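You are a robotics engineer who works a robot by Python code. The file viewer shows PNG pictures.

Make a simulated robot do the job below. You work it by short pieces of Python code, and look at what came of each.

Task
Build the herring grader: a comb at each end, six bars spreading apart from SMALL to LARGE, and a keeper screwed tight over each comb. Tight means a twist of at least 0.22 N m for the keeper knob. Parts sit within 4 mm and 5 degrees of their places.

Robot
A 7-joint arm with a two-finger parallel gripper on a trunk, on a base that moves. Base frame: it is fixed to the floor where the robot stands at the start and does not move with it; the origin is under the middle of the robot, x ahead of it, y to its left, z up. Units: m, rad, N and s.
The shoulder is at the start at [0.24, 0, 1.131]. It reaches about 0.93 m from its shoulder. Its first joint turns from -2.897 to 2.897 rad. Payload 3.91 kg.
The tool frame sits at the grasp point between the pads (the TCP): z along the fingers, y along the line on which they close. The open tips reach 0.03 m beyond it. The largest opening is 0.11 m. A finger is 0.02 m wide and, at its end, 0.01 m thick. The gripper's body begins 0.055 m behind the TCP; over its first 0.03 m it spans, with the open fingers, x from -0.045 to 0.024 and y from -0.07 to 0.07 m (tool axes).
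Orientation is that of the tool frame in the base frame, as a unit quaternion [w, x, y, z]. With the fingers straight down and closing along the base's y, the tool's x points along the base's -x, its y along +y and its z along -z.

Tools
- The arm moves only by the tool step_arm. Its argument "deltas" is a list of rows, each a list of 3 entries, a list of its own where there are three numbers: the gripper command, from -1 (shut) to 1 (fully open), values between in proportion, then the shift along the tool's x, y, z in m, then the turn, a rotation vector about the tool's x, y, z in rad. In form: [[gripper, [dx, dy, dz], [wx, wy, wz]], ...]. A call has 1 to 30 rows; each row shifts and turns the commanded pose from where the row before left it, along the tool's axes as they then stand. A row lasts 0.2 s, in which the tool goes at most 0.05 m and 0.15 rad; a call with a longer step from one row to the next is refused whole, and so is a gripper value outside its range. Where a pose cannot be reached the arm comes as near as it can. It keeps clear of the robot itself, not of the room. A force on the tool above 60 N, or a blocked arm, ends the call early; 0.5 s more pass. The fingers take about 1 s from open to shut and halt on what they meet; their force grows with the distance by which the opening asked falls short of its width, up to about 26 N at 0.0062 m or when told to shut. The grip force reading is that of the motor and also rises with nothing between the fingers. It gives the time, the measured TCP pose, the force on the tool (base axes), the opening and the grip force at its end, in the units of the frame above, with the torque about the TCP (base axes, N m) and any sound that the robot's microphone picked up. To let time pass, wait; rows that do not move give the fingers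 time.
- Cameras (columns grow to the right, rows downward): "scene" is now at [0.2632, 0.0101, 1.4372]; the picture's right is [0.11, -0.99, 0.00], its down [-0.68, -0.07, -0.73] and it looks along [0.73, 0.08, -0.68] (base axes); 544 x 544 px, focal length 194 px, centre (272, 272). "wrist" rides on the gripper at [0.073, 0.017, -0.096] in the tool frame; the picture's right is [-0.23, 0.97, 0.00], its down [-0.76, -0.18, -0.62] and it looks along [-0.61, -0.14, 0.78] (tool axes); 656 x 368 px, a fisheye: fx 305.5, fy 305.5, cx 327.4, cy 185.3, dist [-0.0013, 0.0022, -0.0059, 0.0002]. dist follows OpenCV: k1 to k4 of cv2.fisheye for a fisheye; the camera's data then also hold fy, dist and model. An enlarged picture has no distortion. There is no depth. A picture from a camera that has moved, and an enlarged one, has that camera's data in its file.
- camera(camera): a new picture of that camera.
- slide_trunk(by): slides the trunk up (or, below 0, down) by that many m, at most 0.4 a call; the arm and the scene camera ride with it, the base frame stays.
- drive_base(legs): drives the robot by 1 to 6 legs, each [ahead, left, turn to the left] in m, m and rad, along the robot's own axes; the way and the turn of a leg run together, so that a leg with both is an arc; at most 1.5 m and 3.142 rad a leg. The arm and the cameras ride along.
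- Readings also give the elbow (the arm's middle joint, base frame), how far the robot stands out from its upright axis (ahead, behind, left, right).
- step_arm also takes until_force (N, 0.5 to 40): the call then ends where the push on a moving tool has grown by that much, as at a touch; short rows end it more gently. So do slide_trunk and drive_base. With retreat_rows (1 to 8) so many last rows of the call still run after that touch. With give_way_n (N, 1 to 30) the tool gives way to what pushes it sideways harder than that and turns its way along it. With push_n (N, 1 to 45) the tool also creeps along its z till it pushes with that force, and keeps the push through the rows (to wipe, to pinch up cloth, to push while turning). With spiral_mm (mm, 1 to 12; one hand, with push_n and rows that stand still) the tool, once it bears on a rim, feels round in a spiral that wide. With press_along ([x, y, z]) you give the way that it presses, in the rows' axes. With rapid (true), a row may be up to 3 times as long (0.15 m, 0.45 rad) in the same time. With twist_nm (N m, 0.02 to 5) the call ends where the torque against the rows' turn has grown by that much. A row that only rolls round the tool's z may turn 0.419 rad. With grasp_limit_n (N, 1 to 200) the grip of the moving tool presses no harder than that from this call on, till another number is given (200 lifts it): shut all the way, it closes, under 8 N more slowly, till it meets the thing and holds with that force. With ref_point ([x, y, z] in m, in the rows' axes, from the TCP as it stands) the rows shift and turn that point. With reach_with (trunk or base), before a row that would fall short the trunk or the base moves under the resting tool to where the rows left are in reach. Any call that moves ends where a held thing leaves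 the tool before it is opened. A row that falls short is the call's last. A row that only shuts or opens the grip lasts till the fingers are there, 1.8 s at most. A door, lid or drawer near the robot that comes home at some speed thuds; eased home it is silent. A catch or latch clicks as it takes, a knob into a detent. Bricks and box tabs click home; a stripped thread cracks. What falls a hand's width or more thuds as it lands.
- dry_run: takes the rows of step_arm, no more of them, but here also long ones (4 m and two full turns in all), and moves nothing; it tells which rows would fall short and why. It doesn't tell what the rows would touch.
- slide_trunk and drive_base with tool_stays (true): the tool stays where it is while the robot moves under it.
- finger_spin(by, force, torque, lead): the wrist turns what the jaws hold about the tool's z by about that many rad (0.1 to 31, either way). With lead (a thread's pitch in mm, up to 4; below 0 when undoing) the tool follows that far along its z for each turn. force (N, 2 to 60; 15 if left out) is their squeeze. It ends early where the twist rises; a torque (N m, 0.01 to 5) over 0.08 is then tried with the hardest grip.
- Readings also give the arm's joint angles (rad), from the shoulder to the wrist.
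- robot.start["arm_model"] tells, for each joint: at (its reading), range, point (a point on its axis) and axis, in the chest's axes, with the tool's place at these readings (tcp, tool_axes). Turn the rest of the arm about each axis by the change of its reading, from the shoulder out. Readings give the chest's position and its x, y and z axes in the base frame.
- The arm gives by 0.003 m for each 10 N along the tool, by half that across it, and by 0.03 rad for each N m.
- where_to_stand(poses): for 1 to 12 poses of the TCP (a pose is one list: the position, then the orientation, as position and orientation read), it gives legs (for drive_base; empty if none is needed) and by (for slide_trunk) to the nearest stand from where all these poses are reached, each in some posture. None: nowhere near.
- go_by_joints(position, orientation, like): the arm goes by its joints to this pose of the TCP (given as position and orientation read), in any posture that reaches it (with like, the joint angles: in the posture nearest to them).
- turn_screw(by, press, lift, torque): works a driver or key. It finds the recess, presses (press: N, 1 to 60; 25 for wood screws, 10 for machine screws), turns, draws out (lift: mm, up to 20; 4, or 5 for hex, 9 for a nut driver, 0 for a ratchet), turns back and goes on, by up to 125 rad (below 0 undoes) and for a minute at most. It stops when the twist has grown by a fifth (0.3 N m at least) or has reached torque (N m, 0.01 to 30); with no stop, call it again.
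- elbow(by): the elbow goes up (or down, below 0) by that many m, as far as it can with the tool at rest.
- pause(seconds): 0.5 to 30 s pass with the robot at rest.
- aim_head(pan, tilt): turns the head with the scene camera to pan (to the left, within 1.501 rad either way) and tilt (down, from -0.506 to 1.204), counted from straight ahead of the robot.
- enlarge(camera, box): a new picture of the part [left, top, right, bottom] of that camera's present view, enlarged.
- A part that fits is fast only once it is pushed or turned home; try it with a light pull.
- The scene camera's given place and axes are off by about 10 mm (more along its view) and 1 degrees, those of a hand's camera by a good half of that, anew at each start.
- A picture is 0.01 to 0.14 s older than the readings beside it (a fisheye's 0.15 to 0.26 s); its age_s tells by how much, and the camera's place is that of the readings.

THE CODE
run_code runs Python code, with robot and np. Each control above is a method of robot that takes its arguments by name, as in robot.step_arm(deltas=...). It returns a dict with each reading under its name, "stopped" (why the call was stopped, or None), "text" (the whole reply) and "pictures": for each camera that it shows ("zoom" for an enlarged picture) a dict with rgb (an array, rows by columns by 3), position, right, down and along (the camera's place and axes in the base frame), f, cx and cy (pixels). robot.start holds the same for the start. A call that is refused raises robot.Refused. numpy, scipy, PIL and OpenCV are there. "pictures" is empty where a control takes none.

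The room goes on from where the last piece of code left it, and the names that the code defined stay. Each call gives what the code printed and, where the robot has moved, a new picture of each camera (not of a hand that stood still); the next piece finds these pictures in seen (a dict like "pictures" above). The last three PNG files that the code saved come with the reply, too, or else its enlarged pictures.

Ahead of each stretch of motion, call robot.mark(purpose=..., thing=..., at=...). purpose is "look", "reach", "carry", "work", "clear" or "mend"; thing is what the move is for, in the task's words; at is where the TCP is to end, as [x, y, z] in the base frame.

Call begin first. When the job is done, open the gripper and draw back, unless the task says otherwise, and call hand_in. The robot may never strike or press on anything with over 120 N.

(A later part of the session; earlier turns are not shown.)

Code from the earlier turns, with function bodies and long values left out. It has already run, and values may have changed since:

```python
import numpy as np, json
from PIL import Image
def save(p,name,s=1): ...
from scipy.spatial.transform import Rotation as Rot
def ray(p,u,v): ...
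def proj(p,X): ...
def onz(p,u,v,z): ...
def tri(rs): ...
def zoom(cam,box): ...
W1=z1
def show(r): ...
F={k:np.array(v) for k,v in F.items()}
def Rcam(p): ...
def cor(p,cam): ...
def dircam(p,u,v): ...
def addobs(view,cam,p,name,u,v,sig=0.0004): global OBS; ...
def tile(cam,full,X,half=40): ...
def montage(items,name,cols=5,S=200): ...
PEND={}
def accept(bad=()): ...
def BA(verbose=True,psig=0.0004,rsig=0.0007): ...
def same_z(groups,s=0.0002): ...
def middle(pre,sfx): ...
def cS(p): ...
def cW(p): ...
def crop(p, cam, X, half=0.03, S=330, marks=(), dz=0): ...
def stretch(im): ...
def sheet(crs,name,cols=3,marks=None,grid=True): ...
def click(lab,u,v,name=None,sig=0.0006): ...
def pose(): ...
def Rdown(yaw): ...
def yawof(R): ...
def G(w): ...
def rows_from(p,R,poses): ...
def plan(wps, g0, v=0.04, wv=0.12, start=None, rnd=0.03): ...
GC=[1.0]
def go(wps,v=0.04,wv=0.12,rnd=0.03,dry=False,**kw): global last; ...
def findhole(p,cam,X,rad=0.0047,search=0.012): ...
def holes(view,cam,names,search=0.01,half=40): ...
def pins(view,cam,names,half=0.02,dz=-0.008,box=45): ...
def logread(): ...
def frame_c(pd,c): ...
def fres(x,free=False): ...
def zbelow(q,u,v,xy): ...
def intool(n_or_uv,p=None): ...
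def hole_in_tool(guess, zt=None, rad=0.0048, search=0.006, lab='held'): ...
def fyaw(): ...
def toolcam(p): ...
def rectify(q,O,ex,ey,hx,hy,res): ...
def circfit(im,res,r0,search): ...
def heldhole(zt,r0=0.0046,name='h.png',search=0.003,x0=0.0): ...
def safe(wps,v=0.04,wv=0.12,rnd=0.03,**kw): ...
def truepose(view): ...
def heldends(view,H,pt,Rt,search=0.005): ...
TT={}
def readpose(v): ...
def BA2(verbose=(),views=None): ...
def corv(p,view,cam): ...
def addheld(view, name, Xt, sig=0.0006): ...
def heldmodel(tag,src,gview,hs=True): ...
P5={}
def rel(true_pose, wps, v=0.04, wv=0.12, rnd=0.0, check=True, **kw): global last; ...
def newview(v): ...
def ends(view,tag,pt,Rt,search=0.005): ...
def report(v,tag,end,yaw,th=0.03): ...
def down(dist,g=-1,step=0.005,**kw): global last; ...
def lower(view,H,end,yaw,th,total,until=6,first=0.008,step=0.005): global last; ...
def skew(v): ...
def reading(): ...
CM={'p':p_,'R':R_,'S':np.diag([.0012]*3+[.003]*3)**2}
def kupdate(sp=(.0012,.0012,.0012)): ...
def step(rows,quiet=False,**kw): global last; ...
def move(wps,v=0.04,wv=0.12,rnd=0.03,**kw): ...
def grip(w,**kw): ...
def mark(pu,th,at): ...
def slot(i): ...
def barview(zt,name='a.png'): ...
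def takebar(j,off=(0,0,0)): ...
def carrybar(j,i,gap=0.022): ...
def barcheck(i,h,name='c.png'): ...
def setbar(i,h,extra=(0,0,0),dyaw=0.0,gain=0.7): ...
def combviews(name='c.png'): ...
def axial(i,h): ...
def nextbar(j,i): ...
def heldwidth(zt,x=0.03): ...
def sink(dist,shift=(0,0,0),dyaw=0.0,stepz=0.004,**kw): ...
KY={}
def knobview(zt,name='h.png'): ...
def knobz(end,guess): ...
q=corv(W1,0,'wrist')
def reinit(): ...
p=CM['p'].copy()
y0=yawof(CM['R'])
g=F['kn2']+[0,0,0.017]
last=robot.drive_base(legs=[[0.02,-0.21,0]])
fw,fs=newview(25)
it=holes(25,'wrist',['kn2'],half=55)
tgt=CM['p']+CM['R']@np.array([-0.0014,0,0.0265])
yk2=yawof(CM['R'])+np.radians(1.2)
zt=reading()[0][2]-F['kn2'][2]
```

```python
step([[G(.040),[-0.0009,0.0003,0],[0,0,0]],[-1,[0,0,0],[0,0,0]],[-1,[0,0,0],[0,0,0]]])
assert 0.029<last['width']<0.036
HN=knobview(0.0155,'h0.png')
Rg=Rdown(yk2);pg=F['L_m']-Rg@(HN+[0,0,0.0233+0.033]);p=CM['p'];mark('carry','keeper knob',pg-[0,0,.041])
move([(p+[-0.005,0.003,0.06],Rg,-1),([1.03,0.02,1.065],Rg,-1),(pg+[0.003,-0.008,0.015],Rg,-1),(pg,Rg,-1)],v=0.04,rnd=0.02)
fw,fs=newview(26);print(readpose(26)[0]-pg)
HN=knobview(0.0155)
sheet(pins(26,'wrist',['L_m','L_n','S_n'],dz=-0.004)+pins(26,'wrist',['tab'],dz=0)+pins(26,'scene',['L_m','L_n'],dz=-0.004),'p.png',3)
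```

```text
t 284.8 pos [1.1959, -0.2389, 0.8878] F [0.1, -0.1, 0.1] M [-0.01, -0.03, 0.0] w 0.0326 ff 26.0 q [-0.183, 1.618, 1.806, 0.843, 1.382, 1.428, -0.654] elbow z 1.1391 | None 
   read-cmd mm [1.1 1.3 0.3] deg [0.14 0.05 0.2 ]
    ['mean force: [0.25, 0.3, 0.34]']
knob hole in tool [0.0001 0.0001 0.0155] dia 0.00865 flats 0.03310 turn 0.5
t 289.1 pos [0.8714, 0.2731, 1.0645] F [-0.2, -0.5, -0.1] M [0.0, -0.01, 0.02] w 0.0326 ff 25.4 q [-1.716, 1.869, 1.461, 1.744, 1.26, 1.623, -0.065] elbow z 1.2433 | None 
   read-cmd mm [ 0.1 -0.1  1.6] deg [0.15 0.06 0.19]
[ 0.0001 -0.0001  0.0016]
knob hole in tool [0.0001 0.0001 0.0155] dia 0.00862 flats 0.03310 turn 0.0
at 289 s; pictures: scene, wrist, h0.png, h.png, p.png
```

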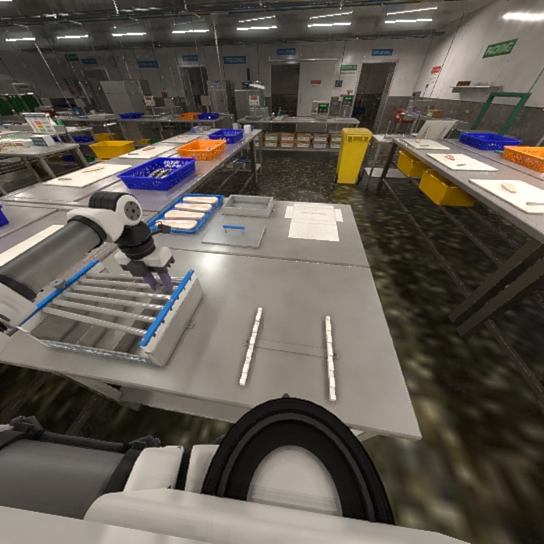

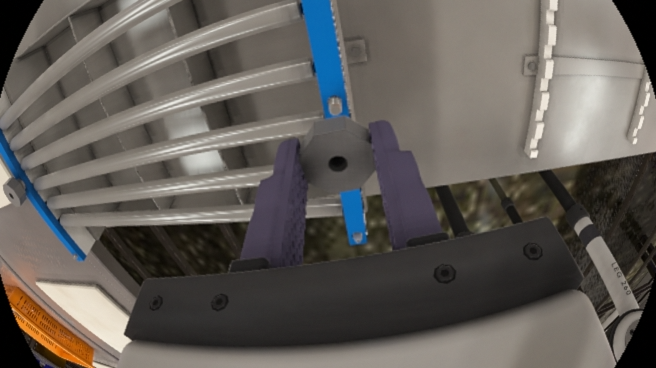

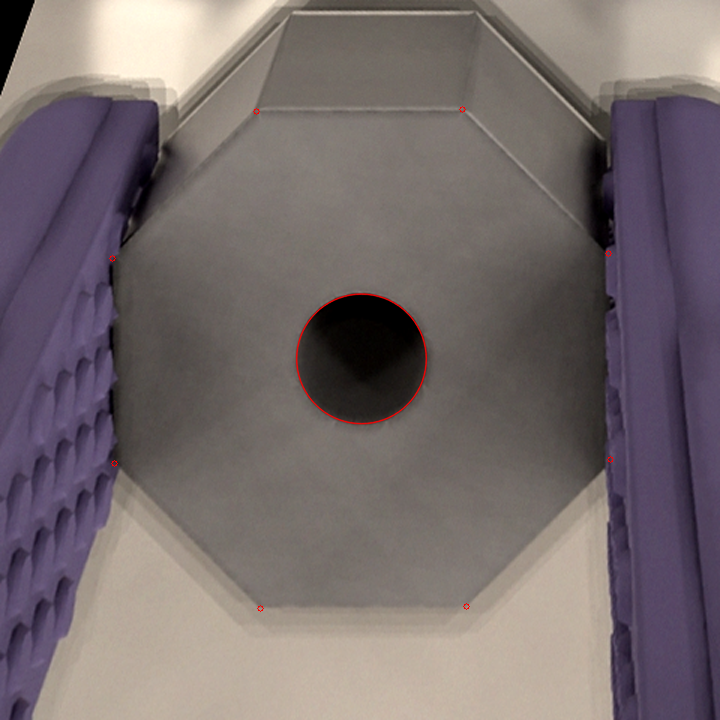

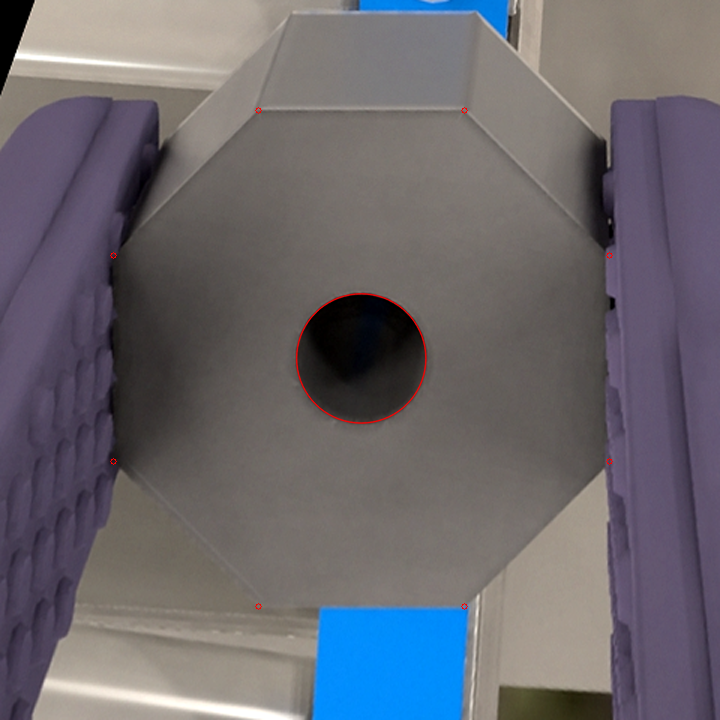

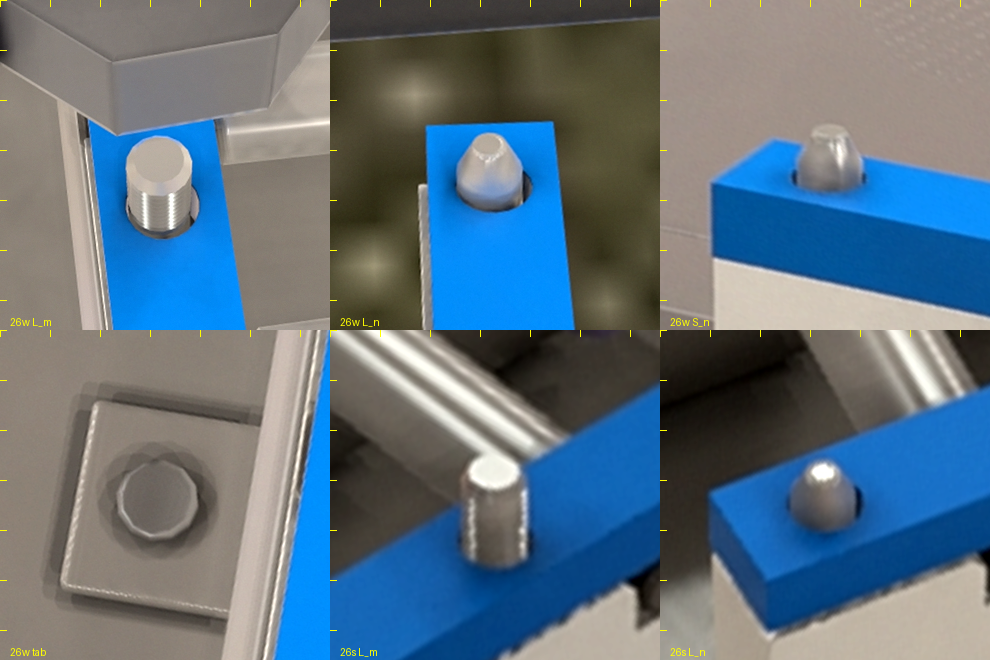

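```python
for lab,uv in {'26w L_m':(159,158),'26w L_n':(158,144),'26w S_n':(168,130),'26w tab':(158,167),'26s L_m':(165,141),'26s L_n':(163,141)}.items(): click(lab,*uv)
BA2(['L_m']);pt,Rt,dt=TT[26];HN=knobview(0.016)
e=pt+Rt@(HN+[0,0,.0233])-F['L_m'];ec=CM['p']+CM['R']@(HN+[0,0,.0233])-F['L_m']
print('knob bottom - stud top: true',e*1000,'cmd',ec*1000,'tilt',np.degrees(Rot.from_matrix(Rt@Rg.T).as_rotvec()))
sh=-(0.6*e+0.4*ec);sh[2]=0
if np.linalg.norm(sh)<0.003:
    r=sink(e[2]+0.0125,shift=sh,until_force=4)
    p,R=reading();print('knob bottom - stud top by reading',(p+R@(HN+[0,0,.0233])-F['L_m'])*1000)
    c=knobz('L',1.0065);Image.fromarray(stretch(c['rgb'])).save('a.png')
```

```text
cal [-0.0009 -0.0074  0.0077 -0.0036 -0.0016 -0.0044] [-0.0048 -0.0032  0.0082 -0.0053  0.0019 -0.0098] cam in tool [ 0.077   0.014  -0.0977]
rms mm 0.16 worst [(5, 's', 'Tc1b', 0.84), (0, 's', 'd1', 0.62), (0, 'w', 'tab', 0.57), (0, 's', 'tab', 0.53)]
L_m [0.8724 0.2723 0.9908] [0.4 0.4 1. ]
view 17 rot deg [ 0.   -0.04  0.18] mm [-0.5  0.5  0.1]
view 19 rot deg [-0.01  0.01 -0.  ] mm [-0.8 -0.8  0.2]
view 20 rot deg [ 0.05  0.   -0.04] mm [-0.1 -0.2  1.3]
view 21 rot deg [0.03 0.01 0.05] mm [-0.1 -0.7 -0.9]
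view 22 rot deg [-0.05  0.02  0.07] mm [-0.1 -0.7 -0.4]
view 26 rot deg [-0.09 -0.08  0.01] mm [ 0.2  0.2 -0.4]
knob hole in tool [-0.0003  0.      0.016 ] dia 0.00867 flats 0.03330 turn 0.0
knob bottom - stud top: true [-0.0469  0.1593 33.6805] cmd [-0.3636 -0.068  33.1363] tilt [ 0.0568 -0.0162  0.1991]
t 292.1 pos [0.8717, 0.272, 1.0232] F [-0.3, -0.8, -0.3] M [-0.01, -0.02, 0.01] w 0.0326 ff 26.1 q [-1.719, 1.822, 1.52, 1.782, 1.319, 1.566, -0.082] elbow z 1.2212 | stopped in row 12: the force on the tool changed by as much as was asked; the commanded pose now lies on the row's line, as far along as the tool got 
knob bottom - stud top by reading [-0.2816 -0.9558 -7.4149]
knob top z 1.0063 (off 0.0 mm); seated would be 1.0023
at 292 s; pictures: scene, wrist, h.png, a.png
```

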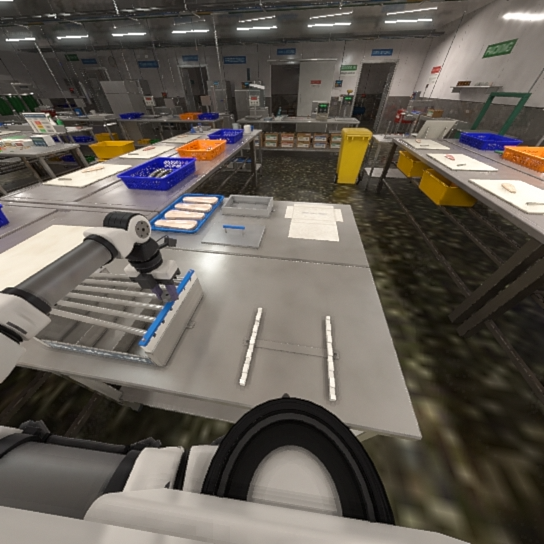

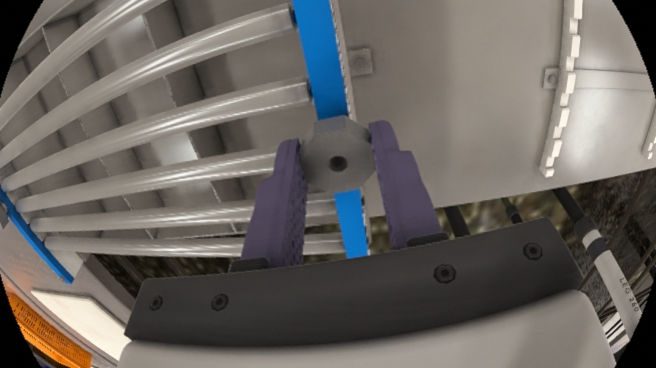

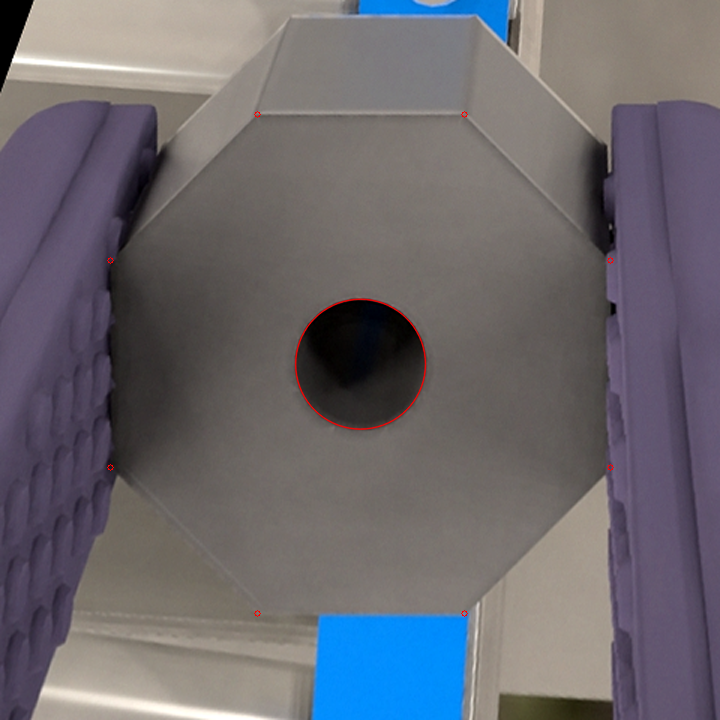

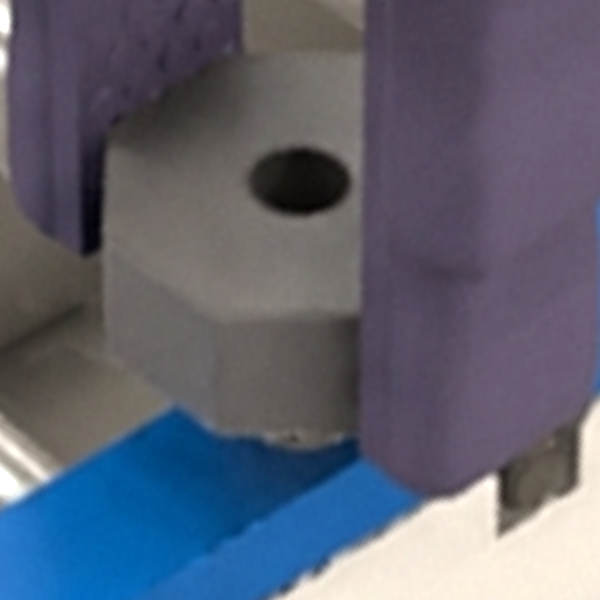

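```python
mark('work','keeper knob',[0.8724,0.2723,1.017])
last=robot.finger_spin(by=31,lead=1.25,torque=0.32);print(last['text'].split('head pan')[1]);print(last['position'],last['stopped'])
c=knobz('L',1.003);Image.fromarray(stretch(c['rgb'])).save('a.png')
```

```text
, tilt: [0.108, 0.754]
fingers rolled: 18.343
strokes: 7
[0.871, 0.2728, 1.0196] None
knob top z 1.0027 (off 0.1 mm); seated would be 1.0023
at 359 s; pictures: scene, wrist, a.png
```

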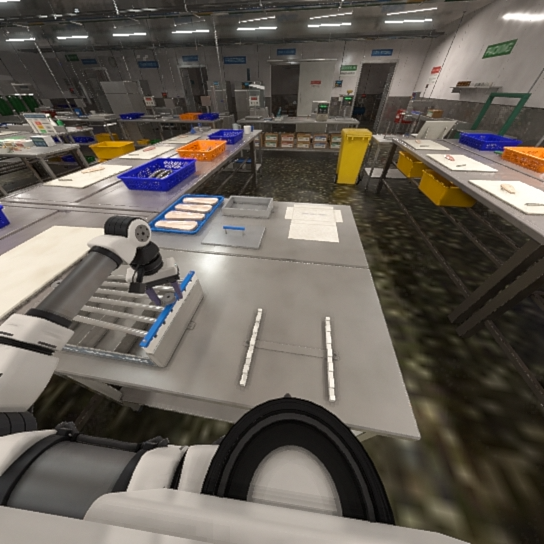

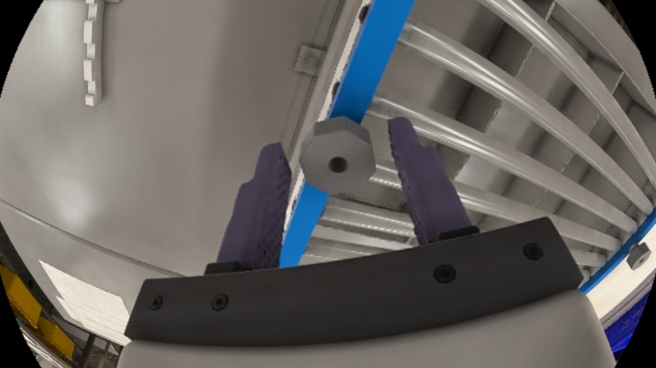

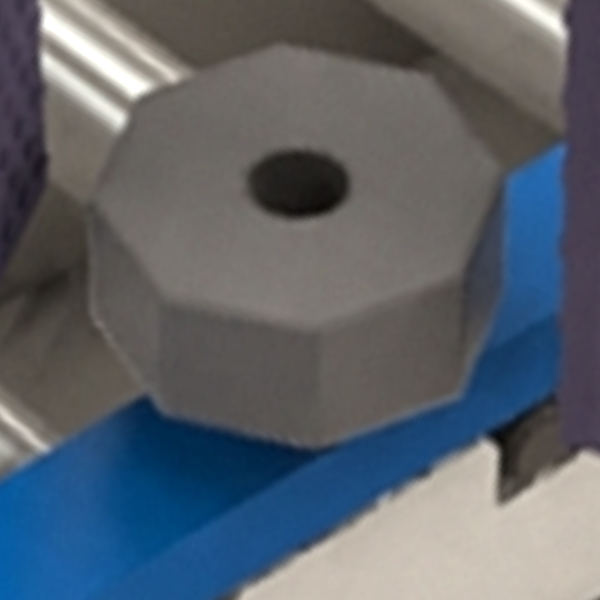

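```python
last=robot.finger_spin(by=12,lead=1.25,torque=0.32);print(last['text'].split('head pan')[1]);print(last['position'],last['stopped'],last['width'])
c=knobz('L',1.0015);Image.fromarray(stretch(c['rgb'])).save('a.png')
```

```text
, tilt: [0.108, 0.754]
fingers rolled: 7.226
strokes: 5
stopped: the twist at the wrist rose to the torque asked for
[0.8728, 0.2728, 1.0176] the twist at the wrist rose to the torque asked for 0.0501
knob top z 1.0053 (off 2.7 mm); seated would be 1.0023
at 405 s; pictures: scene, wrist, a.png
```

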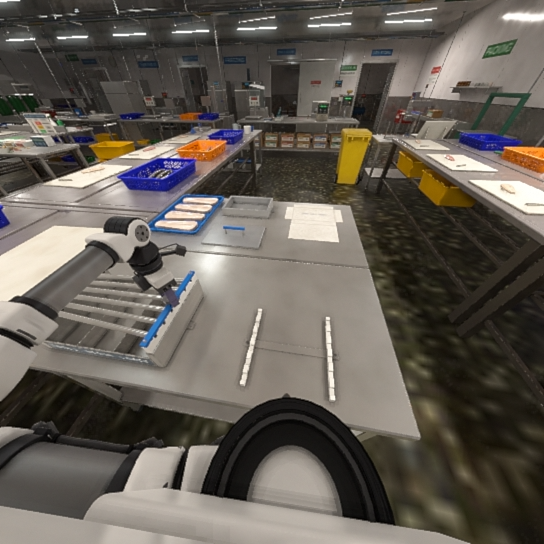

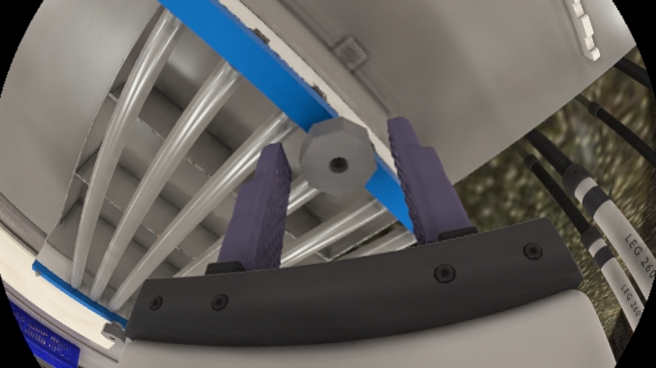

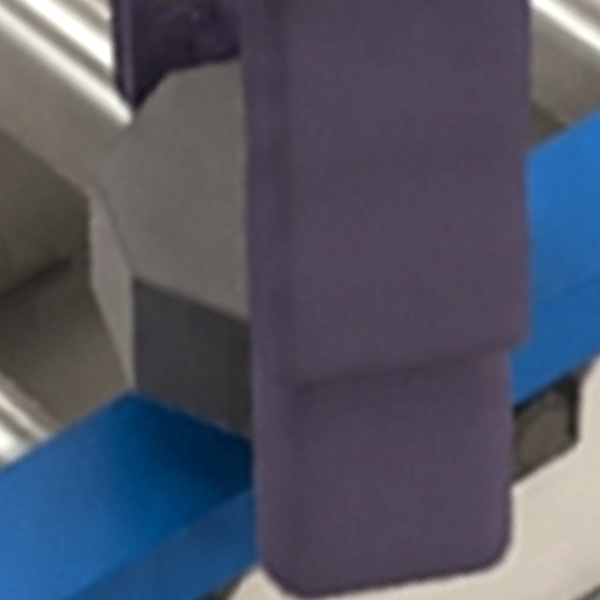

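```python
reinit();p=CM['p'].copy();y0=yawof(CM['R']);end=np.array([0.90,-0.06,1.12]);mark('clear','keeper knob',end)
move([(p+[0,0,0.06],Rdown(y0),G(.055)),(end,Rdown(y0),1.0)],rnd=0.025)
cs=[knobz('S',1.001),knobz('L',1.001)]
Image.fromarray(np.hstack([stretch(c['rgb']) for c in cs])).save('a.png')
combviews('d.png');save(zoom('scene',[5,215,215,425]),'e.png',1.8)
```

```text
t 407.8 pos [0.8975, -0.0591, 1.123] F [0.0, 0.3, 0.2] M [0.03, 0.01, -0.05] w 0.11 ff 0.1 q [-1.251, 1.965, 1.229, 2.108, 1.059, 1.635, -0.389] elbow z 1.2843 | None 
   read-cmd mm [-1.7  0.8  3.1] deg [-0.19 -0.15 -0.22]
knob top z 1.0007 (off 0.1 mm); seated would be 1.0023
knob top z 1.0011 (off 0.2 mm); seated would be 1.0023
at 408 s; pictures: scene, wrist, a.png, d.png, e.png
```

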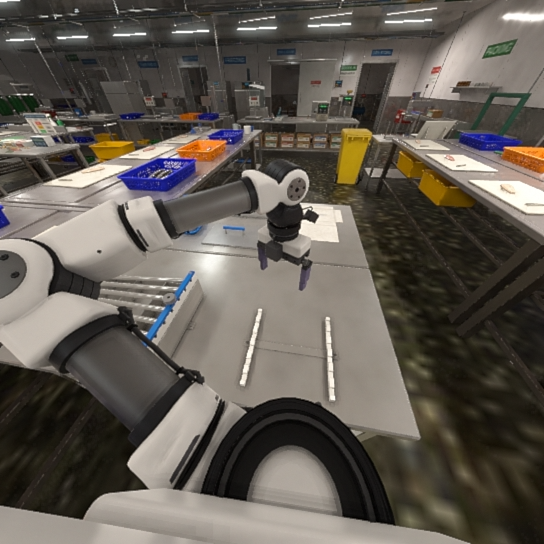

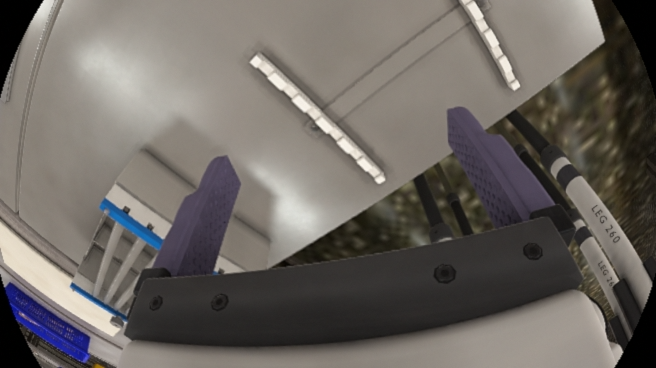

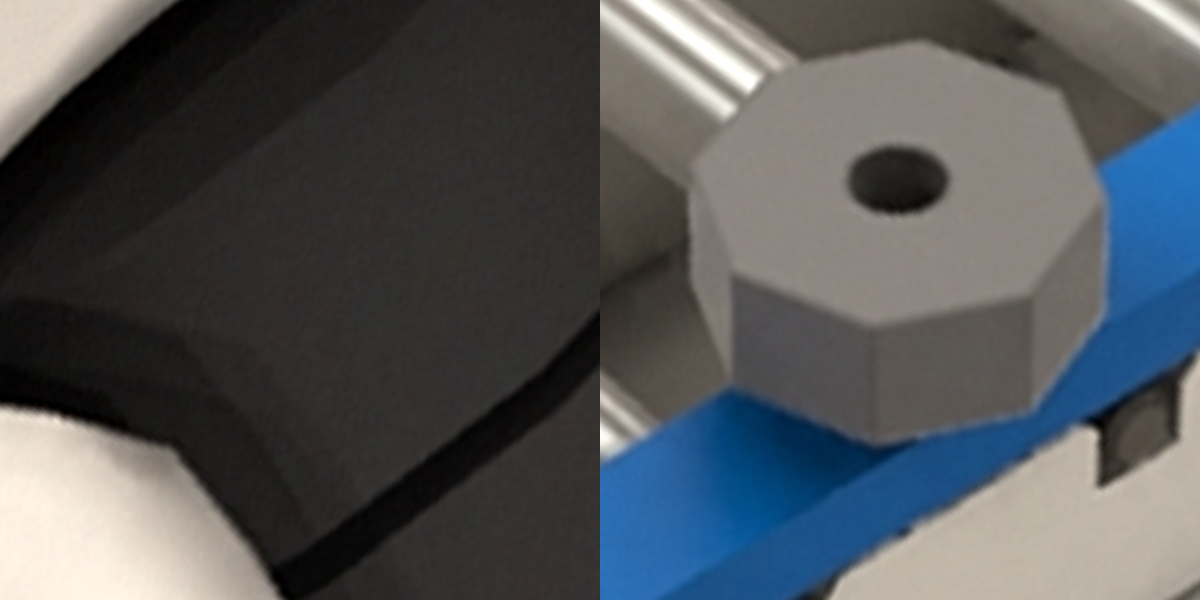

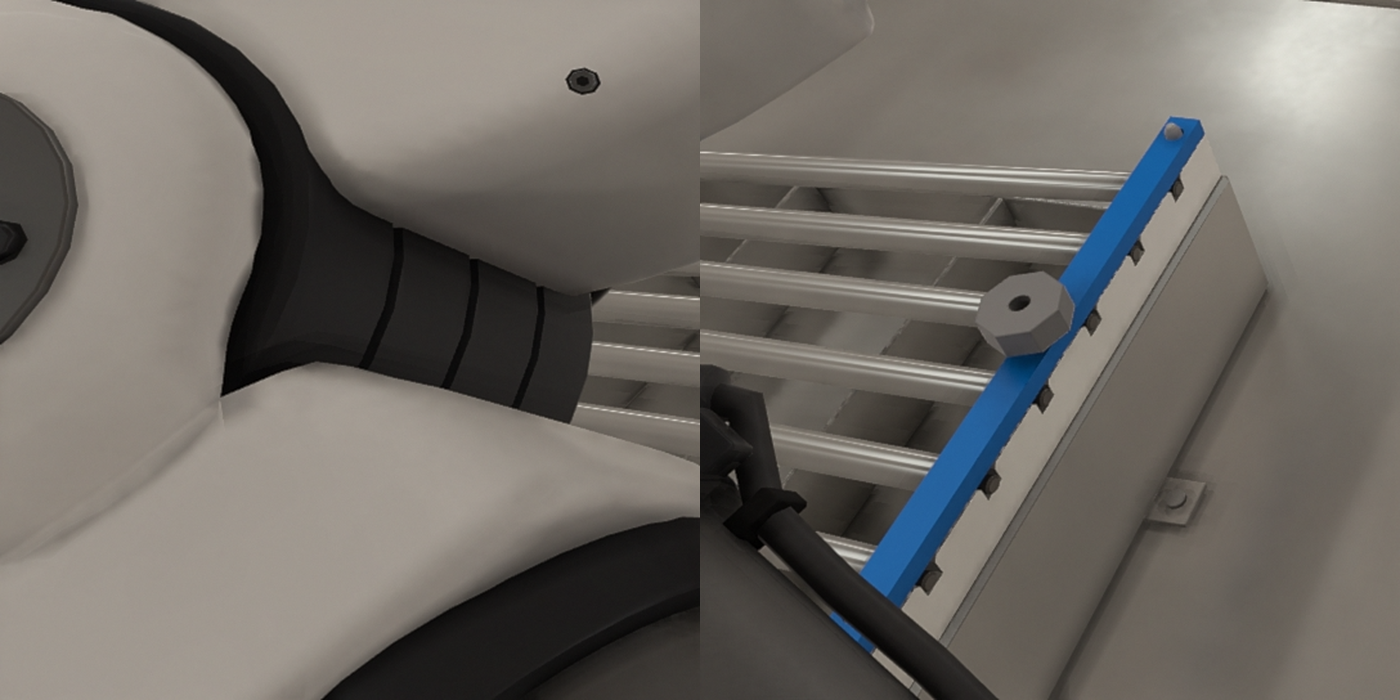

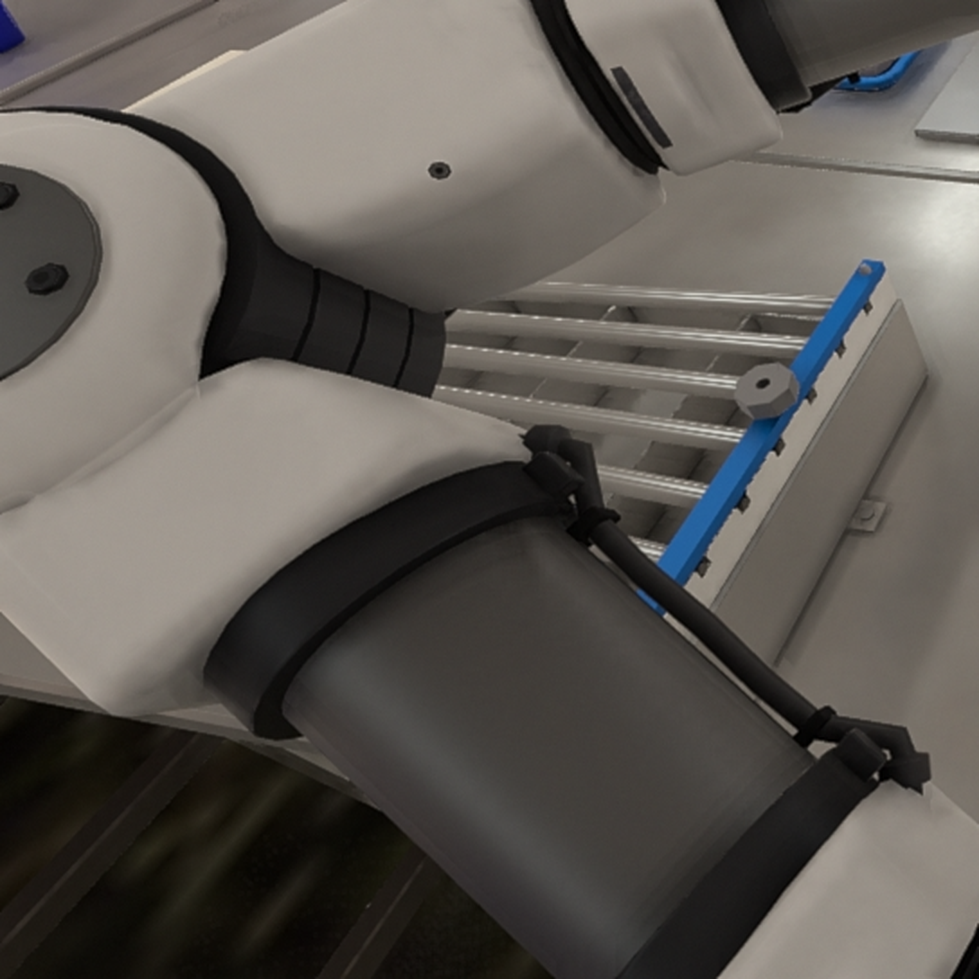

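```python
fw=robot.camera(camera='wrist')['pictures']['wrist']
c=crop(tile('wrist',fw,F['S_m']+[0.03,0,0],45),'wrist',F['S_m']+[0.04,0,-0.01],0.11,S=800);Image.fromarray(stretch(c['rgb'])).save('a.png')
```

```text
at 408 s; pictures: a.png
```

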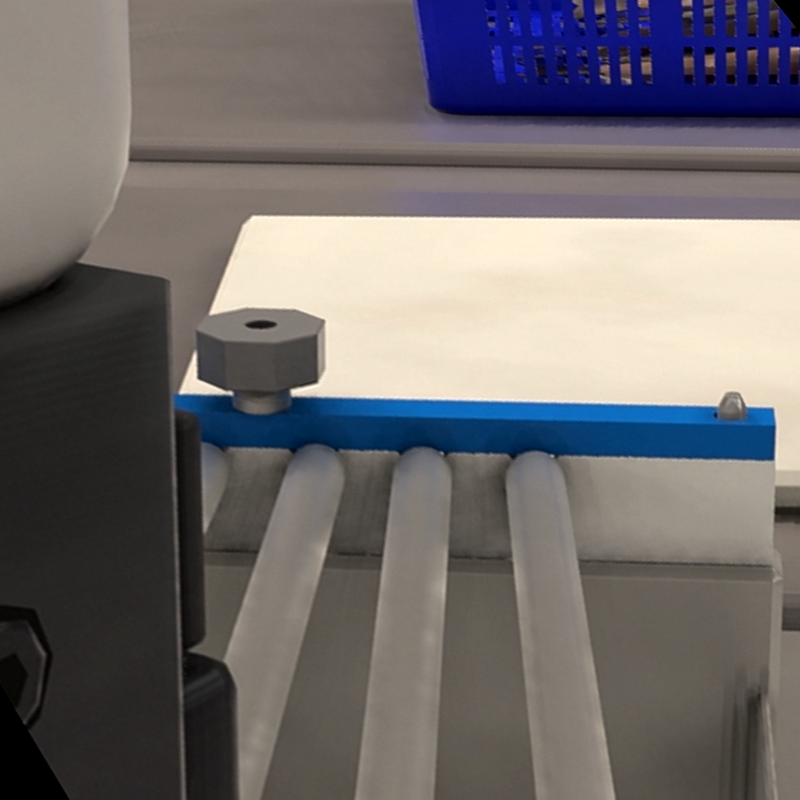

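Request:
hand_in()

```text
Handed in.
```

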